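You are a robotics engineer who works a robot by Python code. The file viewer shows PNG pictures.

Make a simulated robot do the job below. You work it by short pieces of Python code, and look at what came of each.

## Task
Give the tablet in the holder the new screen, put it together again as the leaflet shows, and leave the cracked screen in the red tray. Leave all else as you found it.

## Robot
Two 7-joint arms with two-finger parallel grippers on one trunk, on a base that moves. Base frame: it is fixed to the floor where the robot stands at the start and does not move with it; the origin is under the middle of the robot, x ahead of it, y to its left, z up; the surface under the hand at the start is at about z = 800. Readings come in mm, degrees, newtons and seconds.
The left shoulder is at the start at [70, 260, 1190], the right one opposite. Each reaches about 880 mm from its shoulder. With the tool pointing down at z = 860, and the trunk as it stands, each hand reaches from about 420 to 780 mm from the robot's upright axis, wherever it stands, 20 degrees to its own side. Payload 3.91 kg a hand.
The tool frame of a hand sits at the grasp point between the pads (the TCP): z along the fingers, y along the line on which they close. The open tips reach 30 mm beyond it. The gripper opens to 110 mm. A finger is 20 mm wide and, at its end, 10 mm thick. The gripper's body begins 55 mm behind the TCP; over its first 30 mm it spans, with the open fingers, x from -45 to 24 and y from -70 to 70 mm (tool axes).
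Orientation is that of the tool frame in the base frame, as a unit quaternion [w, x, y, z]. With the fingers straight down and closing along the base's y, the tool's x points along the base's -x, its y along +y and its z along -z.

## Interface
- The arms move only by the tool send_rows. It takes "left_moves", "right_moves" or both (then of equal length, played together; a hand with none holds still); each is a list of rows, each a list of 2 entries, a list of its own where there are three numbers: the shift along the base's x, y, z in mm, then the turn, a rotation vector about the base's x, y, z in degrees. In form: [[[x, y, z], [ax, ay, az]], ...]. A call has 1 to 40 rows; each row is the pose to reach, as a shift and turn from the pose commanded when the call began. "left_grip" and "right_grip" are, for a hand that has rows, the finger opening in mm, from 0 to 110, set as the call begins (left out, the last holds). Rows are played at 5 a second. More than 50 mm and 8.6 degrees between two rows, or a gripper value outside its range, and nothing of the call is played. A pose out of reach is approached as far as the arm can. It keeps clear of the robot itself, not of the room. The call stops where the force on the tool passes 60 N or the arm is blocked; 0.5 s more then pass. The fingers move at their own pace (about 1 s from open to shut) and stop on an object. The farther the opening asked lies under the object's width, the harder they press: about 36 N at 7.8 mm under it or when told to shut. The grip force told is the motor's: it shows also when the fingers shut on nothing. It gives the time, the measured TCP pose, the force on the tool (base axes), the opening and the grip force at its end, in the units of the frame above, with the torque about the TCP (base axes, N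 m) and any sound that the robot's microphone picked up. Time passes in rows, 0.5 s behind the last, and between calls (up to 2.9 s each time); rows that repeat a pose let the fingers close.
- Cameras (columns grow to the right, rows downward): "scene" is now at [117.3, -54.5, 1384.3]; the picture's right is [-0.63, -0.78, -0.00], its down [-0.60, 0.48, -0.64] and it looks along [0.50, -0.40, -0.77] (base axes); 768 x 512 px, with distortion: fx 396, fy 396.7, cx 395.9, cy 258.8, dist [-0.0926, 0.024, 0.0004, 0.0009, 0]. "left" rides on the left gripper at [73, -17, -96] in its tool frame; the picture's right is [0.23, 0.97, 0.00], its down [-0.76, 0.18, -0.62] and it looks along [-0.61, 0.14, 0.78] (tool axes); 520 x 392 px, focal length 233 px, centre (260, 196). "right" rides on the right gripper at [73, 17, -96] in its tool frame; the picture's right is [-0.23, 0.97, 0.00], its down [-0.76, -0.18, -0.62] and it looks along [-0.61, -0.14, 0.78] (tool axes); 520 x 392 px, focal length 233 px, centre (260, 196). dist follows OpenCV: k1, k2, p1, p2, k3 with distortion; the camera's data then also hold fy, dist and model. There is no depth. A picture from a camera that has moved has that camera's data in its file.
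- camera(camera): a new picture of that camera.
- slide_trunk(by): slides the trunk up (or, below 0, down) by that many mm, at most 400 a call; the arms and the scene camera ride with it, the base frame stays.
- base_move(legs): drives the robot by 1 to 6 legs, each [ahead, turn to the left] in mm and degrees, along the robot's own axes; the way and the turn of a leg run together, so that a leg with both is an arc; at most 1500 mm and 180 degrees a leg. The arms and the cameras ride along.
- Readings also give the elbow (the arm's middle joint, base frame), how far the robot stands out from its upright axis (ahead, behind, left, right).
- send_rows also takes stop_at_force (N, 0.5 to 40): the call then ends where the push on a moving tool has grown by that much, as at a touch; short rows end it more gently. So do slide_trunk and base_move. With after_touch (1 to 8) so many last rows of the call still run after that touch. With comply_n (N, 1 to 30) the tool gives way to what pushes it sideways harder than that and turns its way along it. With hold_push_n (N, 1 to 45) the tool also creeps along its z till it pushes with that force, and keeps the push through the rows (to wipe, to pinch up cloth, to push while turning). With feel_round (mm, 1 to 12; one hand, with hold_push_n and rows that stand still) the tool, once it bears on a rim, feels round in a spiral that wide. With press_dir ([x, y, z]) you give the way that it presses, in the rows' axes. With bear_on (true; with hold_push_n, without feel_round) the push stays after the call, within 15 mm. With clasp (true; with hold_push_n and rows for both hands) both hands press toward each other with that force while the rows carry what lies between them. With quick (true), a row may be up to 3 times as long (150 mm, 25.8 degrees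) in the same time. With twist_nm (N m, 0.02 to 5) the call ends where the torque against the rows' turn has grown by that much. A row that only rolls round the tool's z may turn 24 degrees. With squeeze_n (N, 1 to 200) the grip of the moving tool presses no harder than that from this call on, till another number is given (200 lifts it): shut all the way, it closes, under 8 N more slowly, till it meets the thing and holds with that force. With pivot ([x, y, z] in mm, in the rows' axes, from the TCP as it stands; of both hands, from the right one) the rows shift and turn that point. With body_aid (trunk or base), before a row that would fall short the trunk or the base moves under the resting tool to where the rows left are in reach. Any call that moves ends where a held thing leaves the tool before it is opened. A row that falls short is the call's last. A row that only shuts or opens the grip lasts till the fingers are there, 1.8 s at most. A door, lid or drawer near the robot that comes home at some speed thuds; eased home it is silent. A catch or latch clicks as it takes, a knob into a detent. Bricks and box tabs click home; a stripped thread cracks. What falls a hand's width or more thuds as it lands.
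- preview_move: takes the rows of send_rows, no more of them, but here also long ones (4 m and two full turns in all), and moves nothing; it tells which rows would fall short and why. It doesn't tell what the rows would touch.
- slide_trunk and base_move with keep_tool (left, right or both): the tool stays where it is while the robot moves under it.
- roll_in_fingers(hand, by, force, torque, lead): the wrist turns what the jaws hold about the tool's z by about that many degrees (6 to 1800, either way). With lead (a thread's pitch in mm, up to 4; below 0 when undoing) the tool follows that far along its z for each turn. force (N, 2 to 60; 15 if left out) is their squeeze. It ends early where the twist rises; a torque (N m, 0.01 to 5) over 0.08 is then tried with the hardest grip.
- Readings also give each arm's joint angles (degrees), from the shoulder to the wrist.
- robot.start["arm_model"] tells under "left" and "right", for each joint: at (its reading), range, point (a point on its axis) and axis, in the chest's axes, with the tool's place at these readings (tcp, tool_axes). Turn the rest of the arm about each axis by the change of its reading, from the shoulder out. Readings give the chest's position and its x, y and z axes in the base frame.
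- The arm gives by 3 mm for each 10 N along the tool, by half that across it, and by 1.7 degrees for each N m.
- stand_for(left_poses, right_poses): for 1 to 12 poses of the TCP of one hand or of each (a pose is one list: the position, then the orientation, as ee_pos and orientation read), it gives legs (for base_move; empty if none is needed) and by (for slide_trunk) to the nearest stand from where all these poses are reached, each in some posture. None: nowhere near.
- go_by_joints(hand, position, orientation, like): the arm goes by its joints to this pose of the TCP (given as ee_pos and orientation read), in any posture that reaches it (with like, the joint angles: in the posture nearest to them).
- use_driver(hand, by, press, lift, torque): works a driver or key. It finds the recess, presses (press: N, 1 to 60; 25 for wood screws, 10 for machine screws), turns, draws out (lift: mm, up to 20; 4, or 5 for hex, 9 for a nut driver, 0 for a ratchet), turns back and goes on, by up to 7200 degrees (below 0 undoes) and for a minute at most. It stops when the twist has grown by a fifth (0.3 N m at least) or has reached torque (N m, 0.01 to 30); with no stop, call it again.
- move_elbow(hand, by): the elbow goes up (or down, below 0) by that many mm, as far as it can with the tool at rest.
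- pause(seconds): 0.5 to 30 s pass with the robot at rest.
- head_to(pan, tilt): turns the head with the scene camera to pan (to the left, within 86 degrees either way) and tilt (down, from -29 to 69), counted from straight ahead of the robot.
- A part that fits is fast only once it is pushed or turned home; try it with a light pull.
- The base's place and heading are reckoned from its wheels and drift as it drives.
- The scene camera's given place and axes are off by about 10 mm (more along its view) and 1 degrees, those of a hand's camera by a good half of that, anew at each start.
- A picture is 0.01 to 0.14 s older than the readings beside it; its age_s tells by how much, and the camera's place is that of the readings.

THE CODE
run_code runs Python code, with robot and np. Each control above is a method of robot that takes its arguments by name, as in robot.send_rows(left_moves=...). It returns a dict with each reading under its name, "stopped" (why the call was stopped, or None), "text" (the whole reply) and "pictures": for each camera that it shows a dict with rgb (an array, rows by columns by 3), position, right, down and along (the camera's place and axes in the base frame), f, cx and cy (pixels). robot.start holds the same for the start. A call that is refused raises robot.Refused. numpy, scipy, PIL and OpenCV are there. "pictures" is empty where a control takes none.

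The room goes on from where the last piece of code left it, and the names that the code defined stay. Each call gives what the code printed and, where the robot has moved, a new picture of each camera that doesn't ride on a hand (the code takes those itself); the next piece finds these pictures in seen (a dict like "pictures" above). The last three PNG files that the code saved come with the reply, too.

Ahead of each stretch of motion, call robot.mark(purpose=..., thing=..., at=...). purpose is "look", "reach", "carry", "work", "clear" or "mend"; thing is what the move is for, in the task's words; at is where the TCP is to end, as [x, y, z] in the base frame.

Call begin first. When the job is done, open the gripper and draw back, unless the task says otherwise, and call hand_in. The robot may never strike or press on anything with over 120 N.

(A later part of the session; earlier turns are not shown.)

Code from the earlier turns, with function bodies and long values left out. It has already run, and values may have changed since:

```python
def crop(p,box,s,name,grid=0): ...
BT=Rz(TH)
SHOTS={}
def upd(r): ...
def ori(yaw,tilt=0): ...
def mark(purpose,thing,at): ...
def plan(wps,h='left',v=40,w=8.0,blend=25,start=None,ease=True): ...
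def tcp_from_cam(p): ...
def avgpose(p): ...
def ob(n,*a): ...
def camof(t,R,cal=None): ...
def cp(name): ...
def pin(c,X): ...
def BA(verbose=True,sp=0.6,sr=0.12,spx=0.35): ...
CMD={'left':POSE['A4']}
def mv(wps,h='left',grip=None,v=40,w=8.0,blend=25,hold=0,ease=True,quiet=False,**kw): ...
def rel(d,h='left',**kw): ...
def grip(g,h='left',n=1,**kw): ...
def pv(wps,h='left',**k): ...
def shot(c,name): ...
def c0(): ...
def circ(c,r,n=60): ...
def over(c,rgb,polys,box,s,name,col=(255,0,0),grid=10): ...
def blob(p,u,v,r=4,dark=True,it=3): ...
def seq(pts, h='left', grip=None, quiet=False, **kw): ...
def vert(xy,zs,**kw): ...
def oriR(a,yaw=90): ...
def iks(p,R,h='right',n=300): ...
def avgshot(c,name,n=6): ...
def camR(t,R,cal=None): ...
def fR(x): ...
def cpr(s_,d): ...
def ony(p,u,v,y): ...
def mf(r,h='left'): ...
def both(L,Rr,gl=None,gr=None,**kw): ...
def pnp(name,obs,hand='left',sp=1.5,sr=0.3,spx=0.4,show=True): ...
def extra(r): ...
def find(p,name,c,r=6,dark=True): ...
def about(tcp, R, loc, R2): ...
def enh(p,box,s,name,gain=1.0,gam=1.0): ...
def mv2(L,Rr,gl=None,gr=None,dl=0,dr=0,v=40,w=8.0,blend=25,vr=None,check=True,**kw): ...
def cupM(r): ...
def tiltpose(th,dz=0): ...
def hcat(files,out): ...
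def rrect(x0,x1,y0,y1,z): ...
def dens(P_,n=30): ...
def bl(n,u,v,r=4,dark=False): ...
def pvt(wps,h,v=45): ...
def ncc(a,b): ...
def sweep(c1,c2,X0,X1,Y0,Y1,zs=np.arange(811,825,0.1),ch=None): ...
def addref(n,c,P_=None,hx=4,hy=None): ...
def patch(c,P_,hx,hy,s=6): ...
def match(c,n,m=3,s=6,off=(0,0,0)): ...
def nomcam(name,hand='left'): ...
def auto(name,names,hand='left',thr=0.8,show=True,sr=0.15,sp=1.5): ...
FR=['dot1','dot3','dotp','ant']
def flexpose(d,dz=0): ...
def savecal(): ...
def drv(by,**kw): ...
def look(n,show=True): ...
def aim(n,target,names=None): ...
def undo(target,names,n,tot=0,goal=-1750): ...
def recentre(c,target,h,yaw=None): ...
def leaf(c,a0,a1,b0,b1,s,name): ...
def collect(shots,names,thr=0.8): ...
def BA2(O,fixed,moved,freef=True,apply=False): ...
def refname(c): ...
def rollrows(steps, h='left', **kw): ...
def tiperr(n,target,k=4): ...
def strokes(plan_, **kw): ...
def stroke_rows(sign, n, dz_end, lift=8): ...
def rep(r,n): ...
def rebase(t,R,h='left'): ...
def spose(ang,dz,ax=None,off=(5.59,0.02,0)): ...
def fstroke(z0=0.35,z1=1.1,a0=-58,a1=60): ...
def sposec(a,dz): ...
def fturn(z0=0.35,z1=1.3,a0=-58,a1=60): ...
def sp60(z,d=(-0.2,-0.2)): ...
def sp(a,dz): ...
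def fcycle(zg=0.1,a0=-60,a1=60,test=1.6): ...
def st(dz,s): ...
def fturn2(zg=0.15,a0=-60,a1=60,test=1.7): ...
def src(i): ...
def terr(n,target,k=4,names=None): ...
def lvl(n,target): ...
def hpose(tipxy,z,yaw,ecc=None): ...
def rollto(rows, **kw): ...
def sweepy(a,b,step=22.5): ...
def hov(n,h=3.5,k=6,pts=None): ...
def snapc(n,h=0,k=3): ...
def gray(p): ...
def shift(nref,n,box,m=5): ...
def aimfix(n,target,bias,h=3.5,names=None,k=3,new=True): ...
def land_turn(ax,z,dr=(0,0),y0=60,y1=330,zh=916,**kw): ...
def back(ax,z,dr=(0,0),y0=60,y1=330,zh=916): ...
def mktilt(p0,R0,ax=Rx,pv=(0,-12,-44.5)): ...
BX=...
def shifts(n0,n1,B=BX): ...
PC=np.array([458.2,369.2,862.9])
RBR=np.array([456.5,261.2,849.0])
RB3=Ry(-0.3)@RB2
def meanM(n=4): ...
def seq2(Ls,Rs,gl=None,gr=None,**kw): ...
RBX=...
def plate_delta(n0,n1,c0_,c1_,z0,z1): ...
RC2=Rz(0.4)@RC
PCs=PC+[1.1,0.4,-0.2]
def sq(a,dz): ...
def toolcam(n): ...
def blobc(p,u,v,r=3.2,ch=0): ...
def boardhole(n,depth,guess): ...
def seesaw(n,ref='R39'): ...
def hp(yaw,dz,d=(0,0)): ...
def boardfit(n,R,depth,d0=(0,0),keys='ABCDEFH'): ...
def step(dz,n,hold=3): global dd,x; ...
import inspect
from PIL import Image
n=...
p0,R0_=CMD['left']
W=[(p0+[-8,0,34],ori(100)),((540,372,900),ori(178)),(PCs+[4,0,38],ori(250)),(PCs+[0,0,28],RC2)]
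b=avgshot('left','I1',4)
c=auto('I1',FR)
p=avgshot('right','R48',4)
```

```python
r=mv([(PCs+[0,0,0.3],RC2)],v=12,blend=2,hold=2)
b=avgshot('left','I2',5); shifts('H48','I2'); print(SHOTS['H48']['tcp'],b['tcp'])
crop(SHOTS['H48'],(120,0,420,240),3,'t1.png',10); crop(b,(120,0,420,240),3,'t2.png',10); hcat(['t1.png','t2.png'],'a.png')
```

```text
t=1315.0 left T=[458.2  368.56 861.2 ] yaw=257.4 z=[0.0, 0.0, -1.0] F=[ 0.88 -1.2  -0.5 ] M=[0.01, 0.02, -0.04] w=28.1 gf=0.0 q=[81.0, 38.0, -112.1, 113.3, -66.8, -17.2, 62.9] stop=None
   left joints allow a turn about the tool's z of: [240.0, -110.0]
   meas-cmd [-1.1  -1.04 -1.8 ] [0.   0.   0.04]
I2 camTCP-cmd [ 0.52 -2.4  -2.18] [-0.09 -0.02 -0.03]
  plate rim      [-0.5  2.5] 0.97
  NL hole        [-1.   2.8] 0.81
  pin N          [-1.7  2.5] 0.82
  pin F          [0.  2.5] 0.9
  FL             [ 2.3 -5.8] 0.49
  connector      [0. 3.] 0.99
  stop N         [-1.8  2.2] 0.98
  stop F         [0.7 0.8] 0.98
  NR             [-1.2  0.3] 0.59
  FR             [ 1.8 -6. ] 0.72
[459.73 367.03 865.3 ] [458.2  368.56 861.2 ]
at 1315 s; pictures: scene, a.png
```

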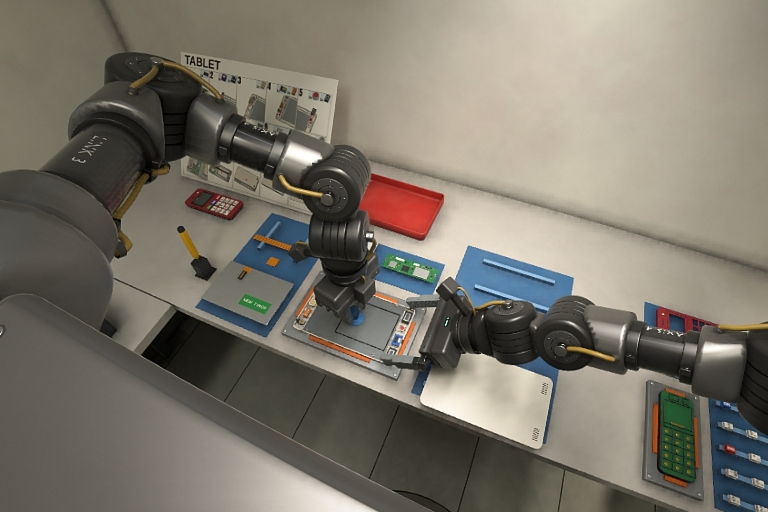

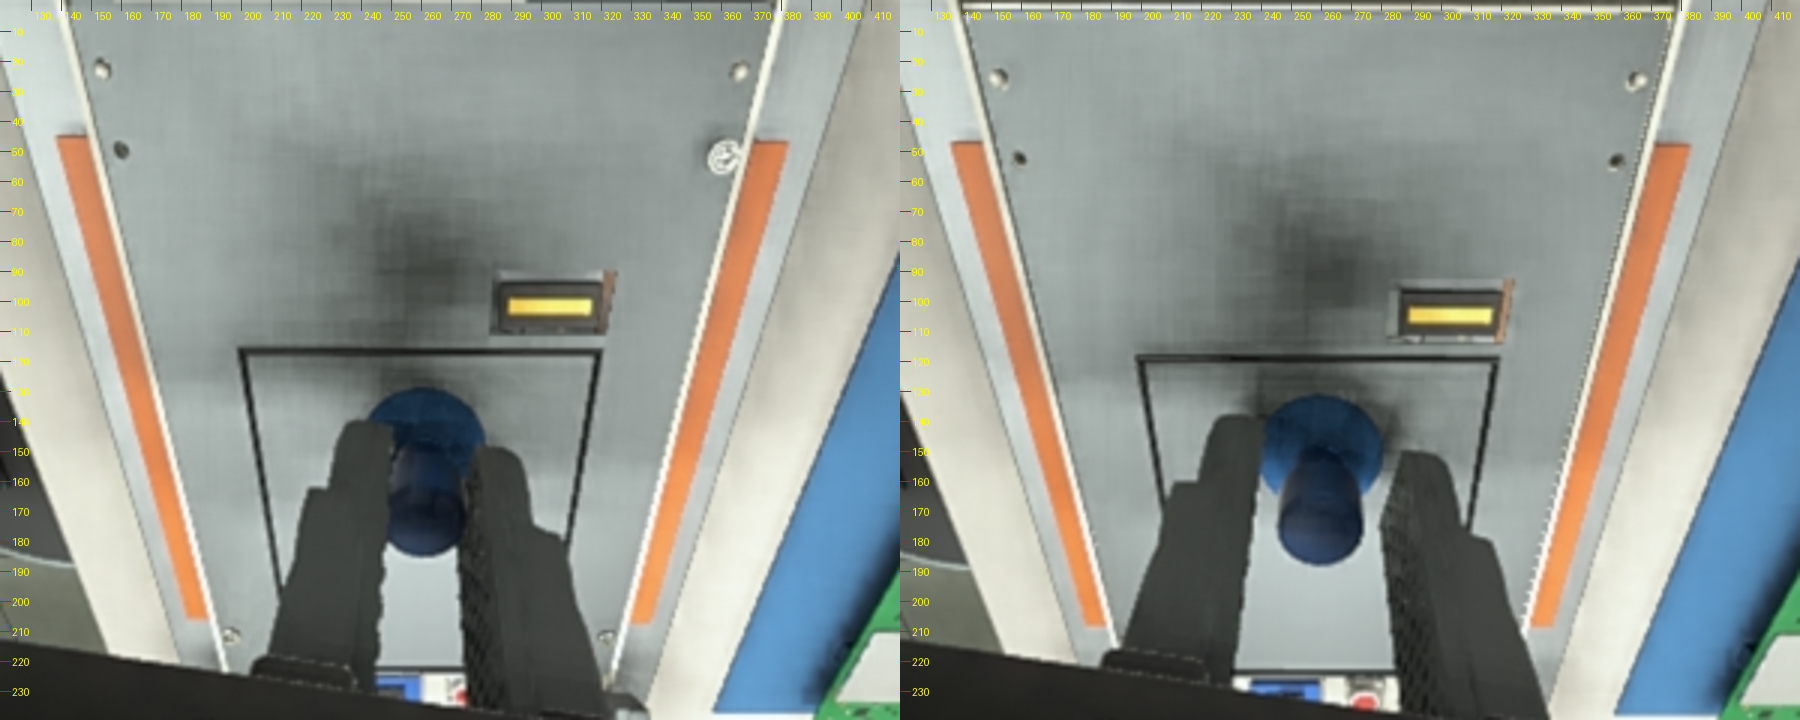

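```python
RBR2=RBR+[0,-3,0]
PG=PCs+[0,0,0.3]
mark('reach','suction cup',PG)
r=seq2([(PG,RC2)]*7,[(RBR2+[0,0,z],RB3) for z in (-2.5,-5.5,-8,-10,-11,-11,-11)],gl=0)
print(r['left_grip_width'],'L',mf(r),cupM(r),'R',mf(r,'right'),BT.T@np.array(r['right_ft_torque']),r.get('heard'))
b=avgshot('left','I3',5); p=avgshot('right','R49',6); shifts('I2','I3')
mark('work','mid-plate',PG+[0,0,5])
for zz in ((1,2,3),(4,5)):
    r=seq([(PG+[0,0,z],RC2) for z in list(zz)+[zz[-1]]*3],quiet=True); print(zz[-1],'L',mf(r),cupM(r),'R',mf(r,'right'),r.get('heard'))
    if mf(r)[2]<-3.5: break
b=avgshot('left','I4',5); shifts('I3','I4')
p=avgshot('right','R50',6)
crop(SHOTS['I3'],(120,0,420,240),3,'t1.png',10); crop(b,(120,0,420,240),3,'t2.png',10); hcat(['t1.png','t2.png'],'a.png')
enh(SHOTS['R49'],(160,0,370,220),4,'t1.png',1.2,0.8); enh(p,(160,0,370,220),4,'t2.png',1.2,0.8); hcat(['t1.png','t2.png'],'b.png')
```

```text
16.4 L [ 0.47  0.74 -0.03] [-0.04 -0.04 -0.01] R [ 0.03  0.16 12.29] [ 0.23 -0.14 -0.02] None
I3 camTCP-cmd [ 0.29 -1.72 -3.06] [-0.1  -0.11  0.04]
  plate rim      [0.3 0. ] 0.96
  NL hole        [1.  0.3] 0.93
  pin N          [1.2 0. ] 0.84
  pin F          [1.2 0.2] 0.87
  FL             [1.  0.2] 0.95
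  connector      [0.7 0. ] 0.99
  stop N         [0.8 0. ] 0.98
  stop F         [0.8 0. ] 0.98
  NR             [-1.3 -5.2] 0.68
  FR             [ 0.5 -2.7] 0.67
3 L [ 0.15  0.37 -2.2 ] [ 0.07 -0.02  0.03] R [ 0.12  0.03 12.79] None
5 L [-0.85  0.74 -1.96] [0.07 0.07 0.  ] R [ 0.58 -0.2  12.59] None
I4 camTCP-cmd [ 0.66 -2.09 -2.02] [ 0.25  0.   -0.1 ]
  plate rim      [-0.2  0.5] 0.98
  NL hole        [-3.   0.5] 0.74
  pin N          [-1.5 -4.3] 0.37
  pin F          [3.8 0.8] 0.63
  FL             [1.5 1.3] 0.13
  connector      [-2.  -2.8] 0.97
  stop N         [ 2.8 -2. ] 0.83
  stop F         [-4.3 -1.8] 0.84
  NR             [ 1.  -3.8] 0.92
  FR             [-0.7 -6. ] 0.84
at 1319 s; pictures: scene, a.png, b.png
```

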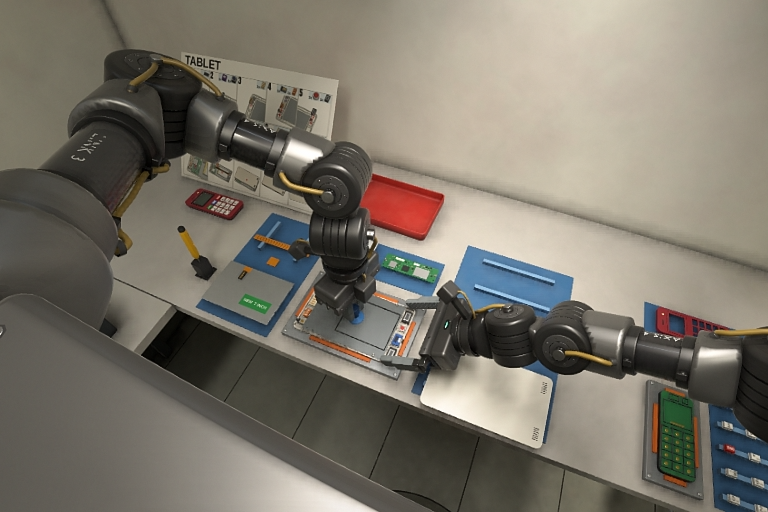

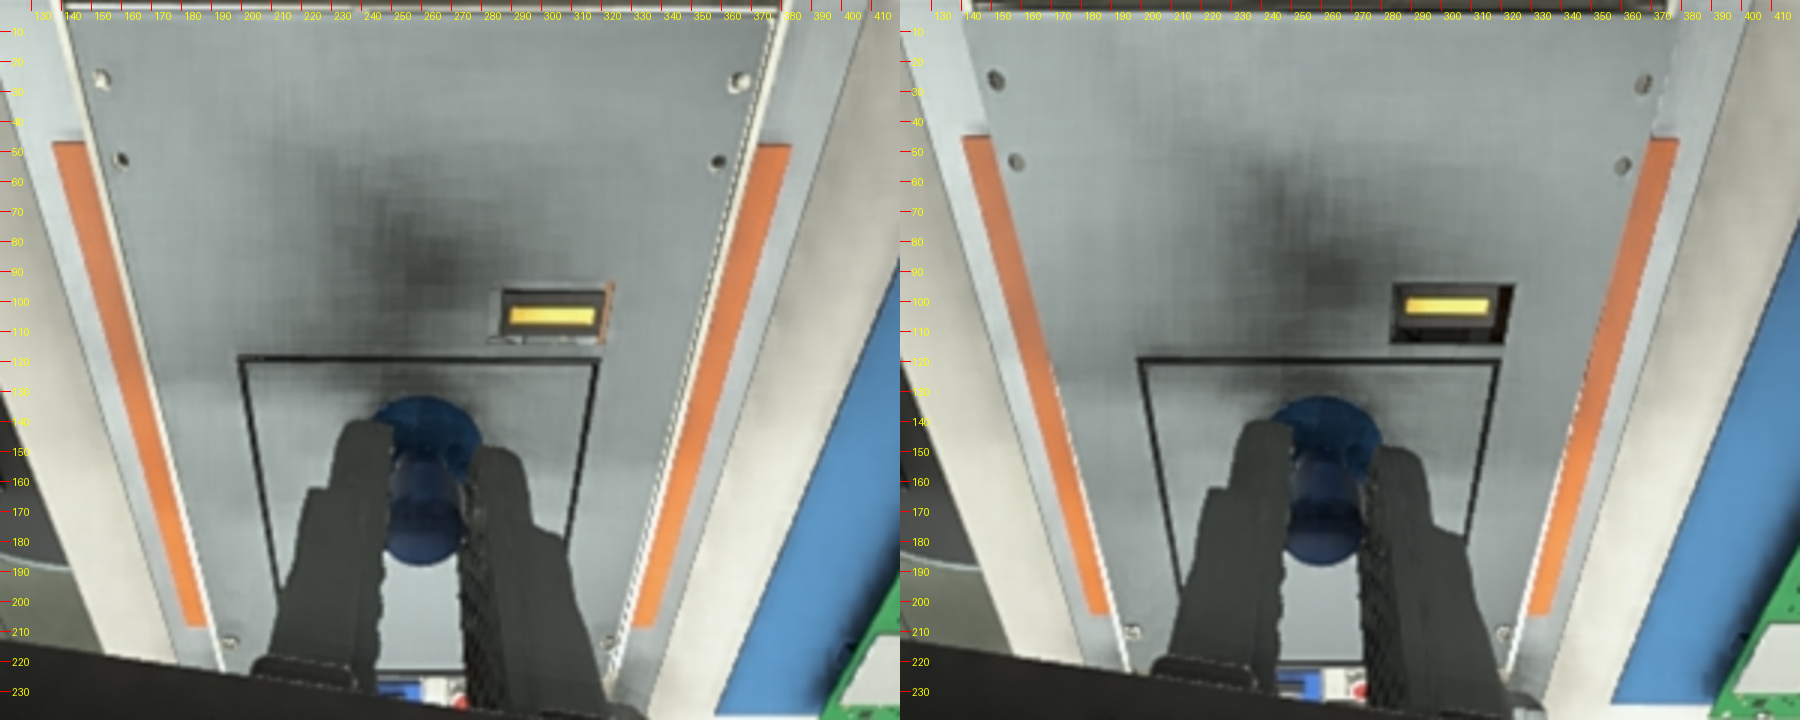

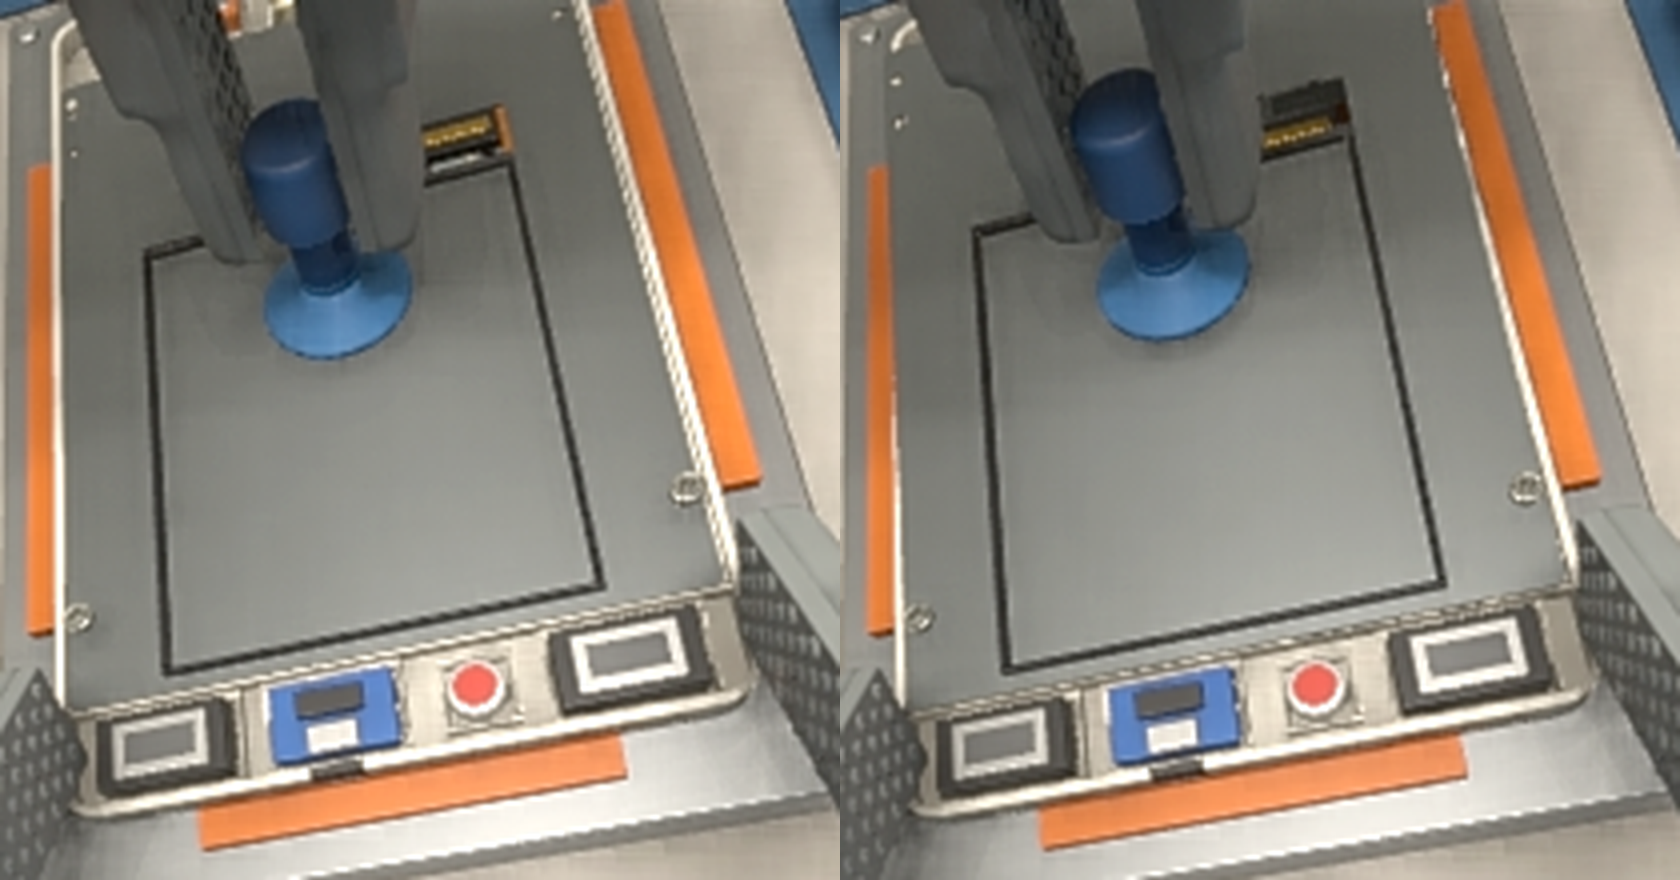

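```python
r=seq([(RBR2+[0,0,z],RB3) for z in (-13,-14.5,-14.5)],'right',quiet=True)
for zz in (6.2,7.4,8.6):
    r=seq([(PG+[0,0,zz],RC2)]*4,quiet=True); F=mf(r); M=cupM(r); print(zz,'L',F,M,'R',mf(r,'right'),r.get('heard'))
    if F[2]>-1.0 or np.hypot(*M[:2])>0.17 or F[2]<-6: break
b=avgshot('left','I5',5); shifts('I4','I5')
p=avgshot('right','R51',6)
crop(SHOTS['I4'],(120,0,420,240),3,'t1.png',10); crop(b,(120,0,420,240),3,'t2.png',10); hcat(['t1.png','t2.png'],'a.png')
enh(SHOTS['R50'],(160,0,370,220),4,'t1.png',1.2,0.8); enh(p,(160,0,370,220),4,'t2.png',1.2,0.8); hcat(['t1.png','t2.png'],'b.png')
```

```text
6.2 L [ 0.13 -0.13 -3.25] [0.12 0.02 0.  ] R [-0.33 -0.85 18.38] None
7.4 L [ 0.71  1.22 -2.59] [ 0.09 -0.01  0.02] R [-0.77 -0.86 18.63] None
8.6 L [-0.08 -0.8  -3.26] [0.14 0.07 0.03] R [-0.64 -0.8  18.7 ] None
I5 camTCP-cmd [ 0.69 -2.99 -1.39] [ 0.07  0.01 -0.05]
  plate rim      [-0.3  0.5] 0.97
  NL hole        [-2.2  1.2] 0.81
  pin N          [-3.7  4.5] 0.21
  pin F          [-2.7  2. ] 0.6
  FL             [-2.2 -0.7] 0.69
  connector      [-0.7 -2.2] 0.95
  stop N         [ 2.2 -1.2] 0.82
  stop F         [-2.  -1.2] 0.97
  NR             [ 0.3 -2. ] 0.77
  FR             [-0.7 -3.3] 0.91
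at 1323 s; pictures: scene, a.png, b.png
```

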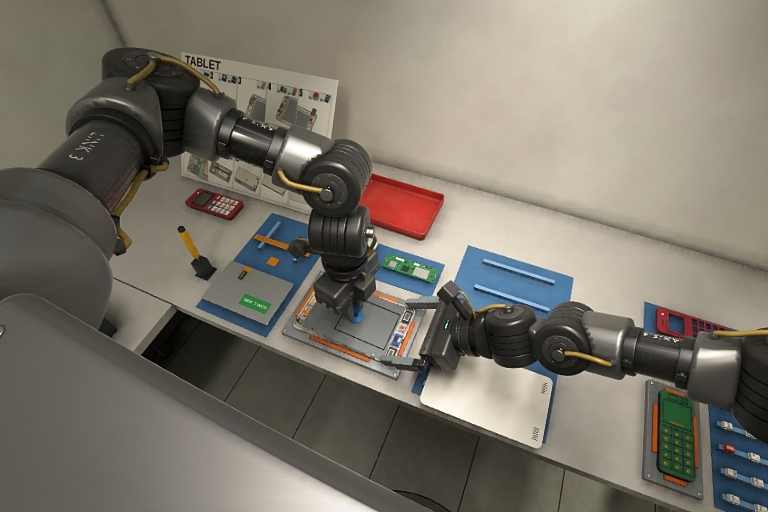

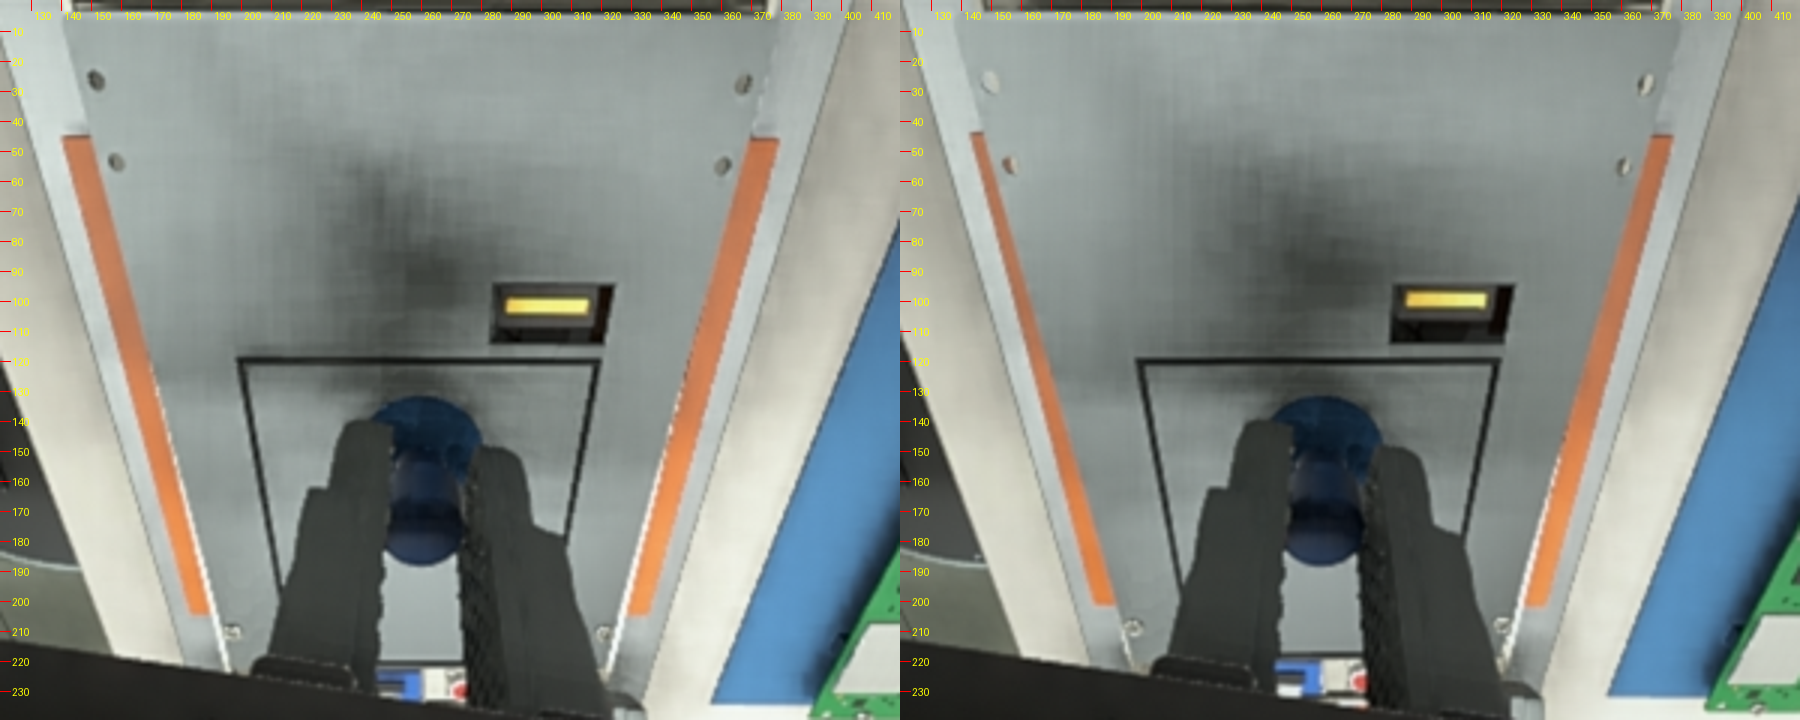

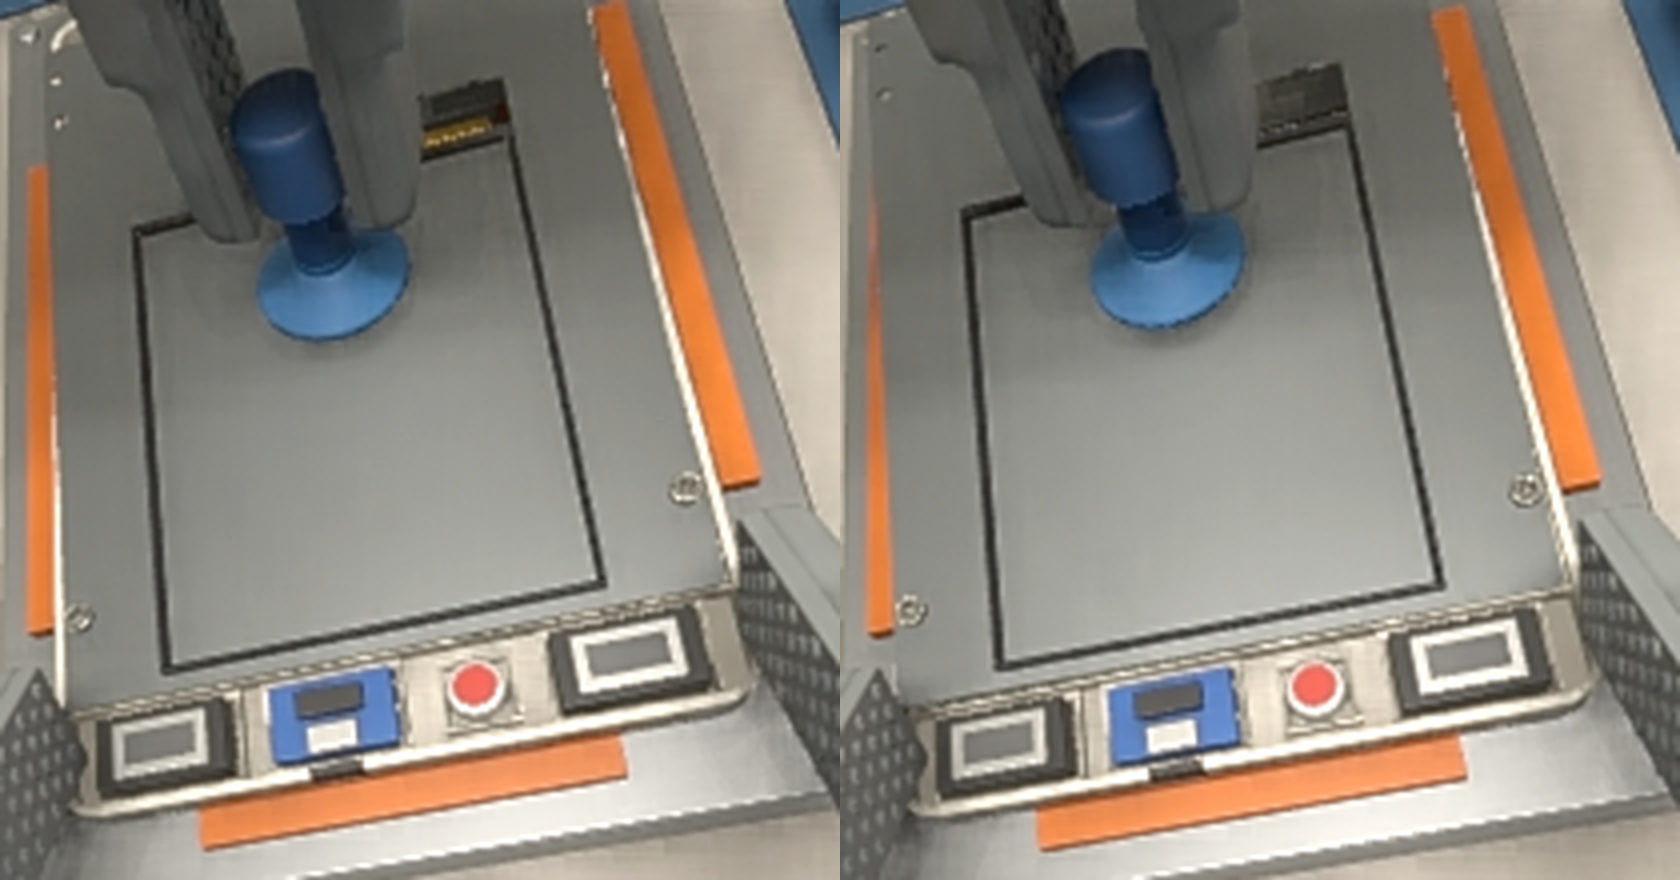

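```python
for zz in (9.6,10.5,11.4):
    r=seq([(PG+[0.2,0.6,zz],RC2)]*4,quiet=True); F=mf(r); M=cupM(r); print(zz,'L',F,M,'R',mf(r,'right'),r.get('heard'))
    if F[2]>-1.5 or np.hypot(*M[:2])>0.19 or F[2]<-6: break
b=avgshot('left','I6',5); shifts('I5','I6')
p=avgshot('right','R52',6)
crop(SHOTS['I5'],(120,0,420,240),3,'t1.png',10); crop(b,(120,0,420,240),3,'t2.png',10); hcat(['t1.png','t2.png'],'a.png')
enh(SHOTS['R51'],(160,0,370,220),4,'t1.png',1.2,0.8); enh(p,(160,0,370,220),4,'t2.png',1.2,0.8); hcat(['t1.png','t2.png'],'b.png')
```

```text
9.6 L [ 0.72 -0.42 -2.63] [ 0.08  0.09 -0.01] R [-0.72 -0.59 18.5 ] None
10.5 L [ 1.53 -0.67 -2.66] [0.08 0.06 0.11] R [-1.05 -0.75 18.37] None
11.4 L [ 0.5  -0.35 -1.23] [-0.02  0.02 -0.03] R [-0.63 -0.33 17.99] None
I6 camTCP-cmd [ 2.1  -0.36 -2.79] [-0.08 -0.08 -0.01]
  plate rim      [ 0.3 -0.7] 0.98
  NL hole        [ 5.  -1.5] 0.87
  pin N          [ 4.5 -3.8] 0.43
  pin F          [-2.8 -0.5] 0.81
  FL             [-2.2 -0.5] 0.63
  connector      [-2.  -1.2] 0.98
  stop N         [1.2 0. ] 0.95
  stop F         [-3.2  0. ] 0.97
  NR             [-4.5 -6. ] 0.52
  FR             [ 3.5 -4.5] 0.52
at 1326 s; pictures: scene, a.png, b.png
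```

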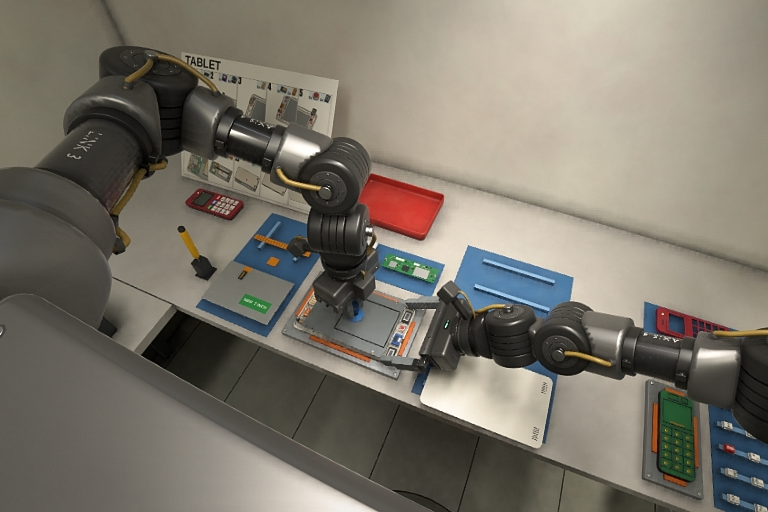

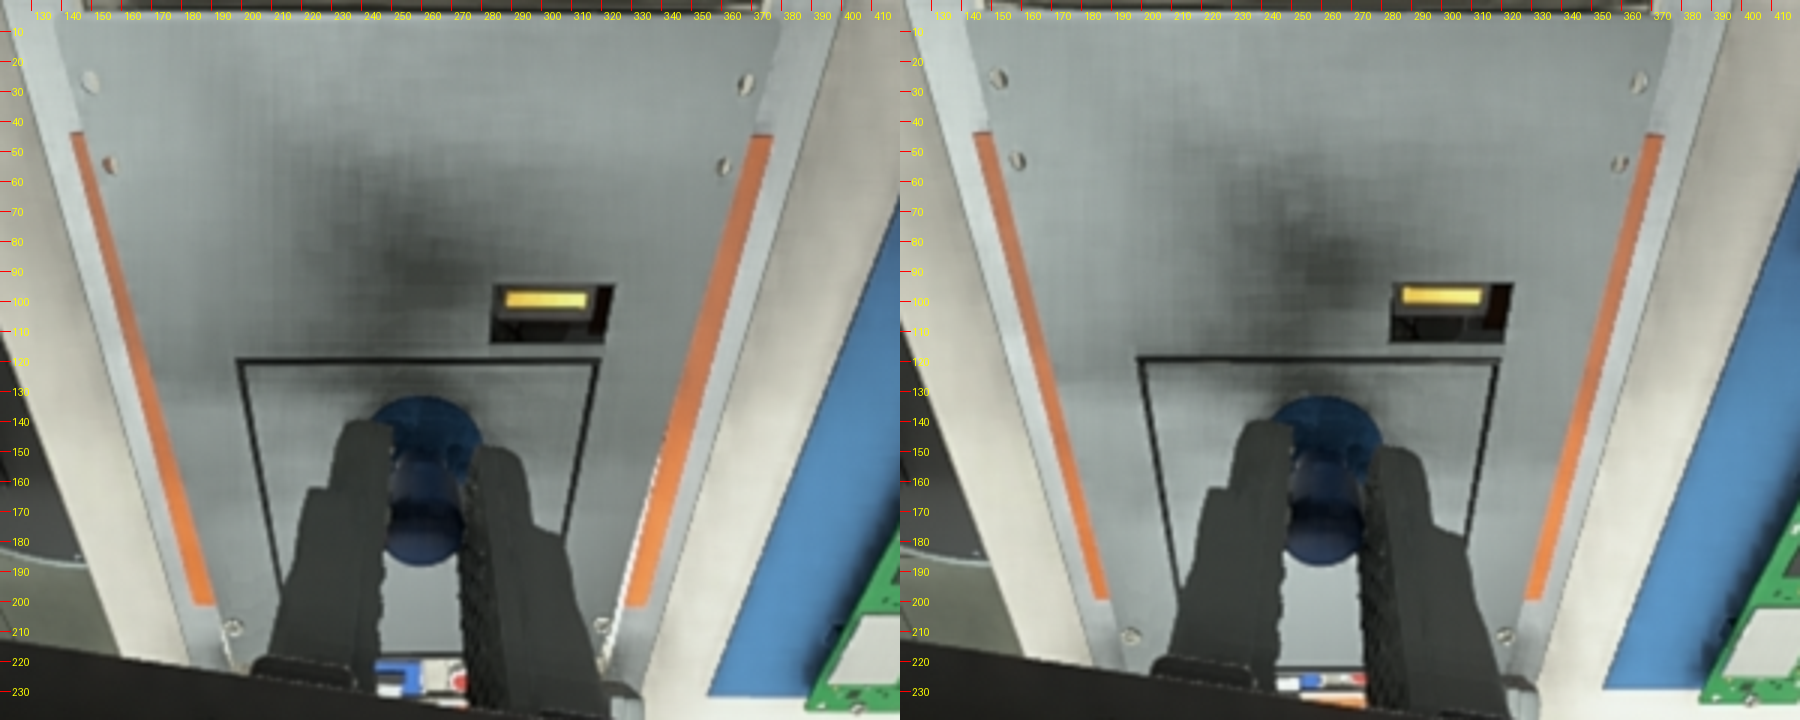

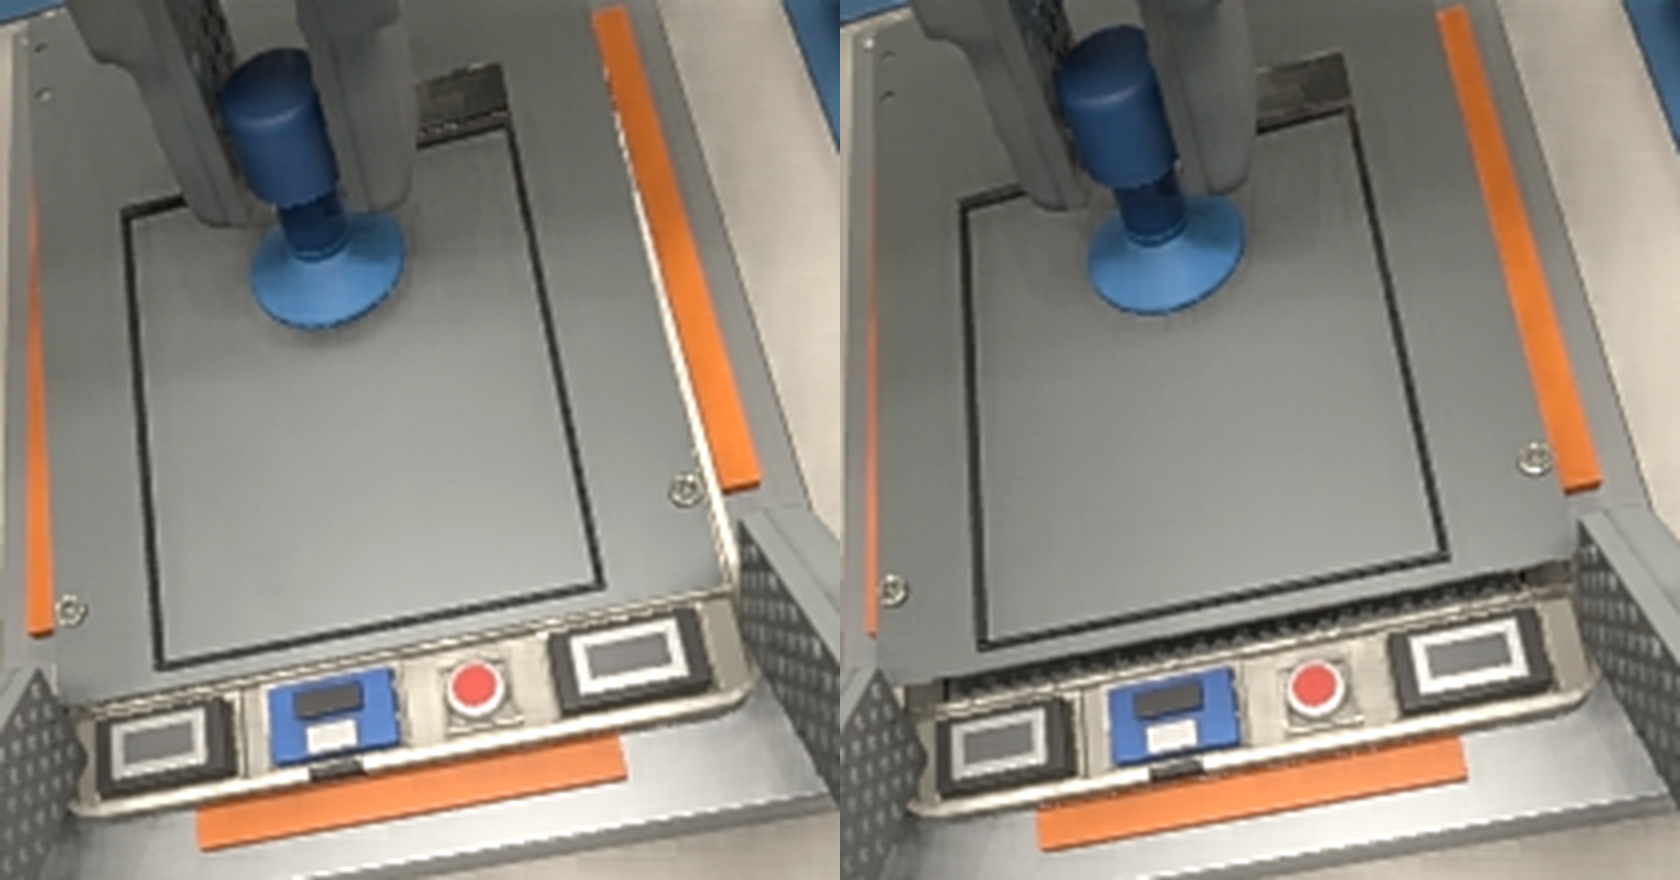

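```python
PR=np.array([652.0,106.0,858.0])
mark('carry','mid-plate',PR)
p0=CMD['left'][0]
L=[(p0+[0,3,8],RC2),(p0+[3,6,26],RC2),((575,388,902),RC2),((652,340,902),RC2),((652,150,892),RC2),(PR+[0,0,12],RC2)]
Rr=[(RBR2+[0,0,-4],RB3),(RBR2+[0,-8,4],RB3)]
print(pvt(L,'left'))
r=mv2(L,Rr,v=22,vr=4,blend=22,dl=2)
r=upd(robot.pause(seconds=0.5))
b=avgshot('left','I7',4); Image.fromarray(b['rgb']).resize((1560,1176),Image.LANCZOS).save('a.png')
p=avgshot('right','R53',6); enh(p,(100,0,430,260),4,'b.png',1.2,0.8)
```

```text
every row is in reach
t=1332.4 left T=[653.32 105.43 869.3 ] yaw=257.3 z=[-0.001, -0.004, -1.0] F=[-0.02  0.41  0.1 ] M=[0.0, 0.02, -0.03] w=16.4 gf=36.6 q=[78.8, -22.1, -137.4, 19.9, -60.9, 34.9, 45.6] stop=None
   left joints allow a turn about the tool's z of: [230.0, -130.0]
   right joints allow a turn about the tool's z of: [340.0, -70.0]
t=1332.4 right T=[458.77 249.95 851.3 ] yaw=269.9 z=[0.006, 0.83, -0.558] F=[-0.33 -0.65 -0.9 ] M=[0.0, 0.01, 0.0] w=109.8 gf=0.1 q=[63.4, 8.2, -110.6, 85.9, -10.4, -1.8, -118.8] stop=None
   left joints allow a turn about the tool's z of: [230.0, -130.0]
   right joints allow a turn about the tool's z of: [340.0, -70.0]
I7 camTCP-cmd [ 1.03 -0.51 -1.79] [-0.08 -0.03 -0.01]
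at 1333 s; pictures: scene, a.png, b.png
```

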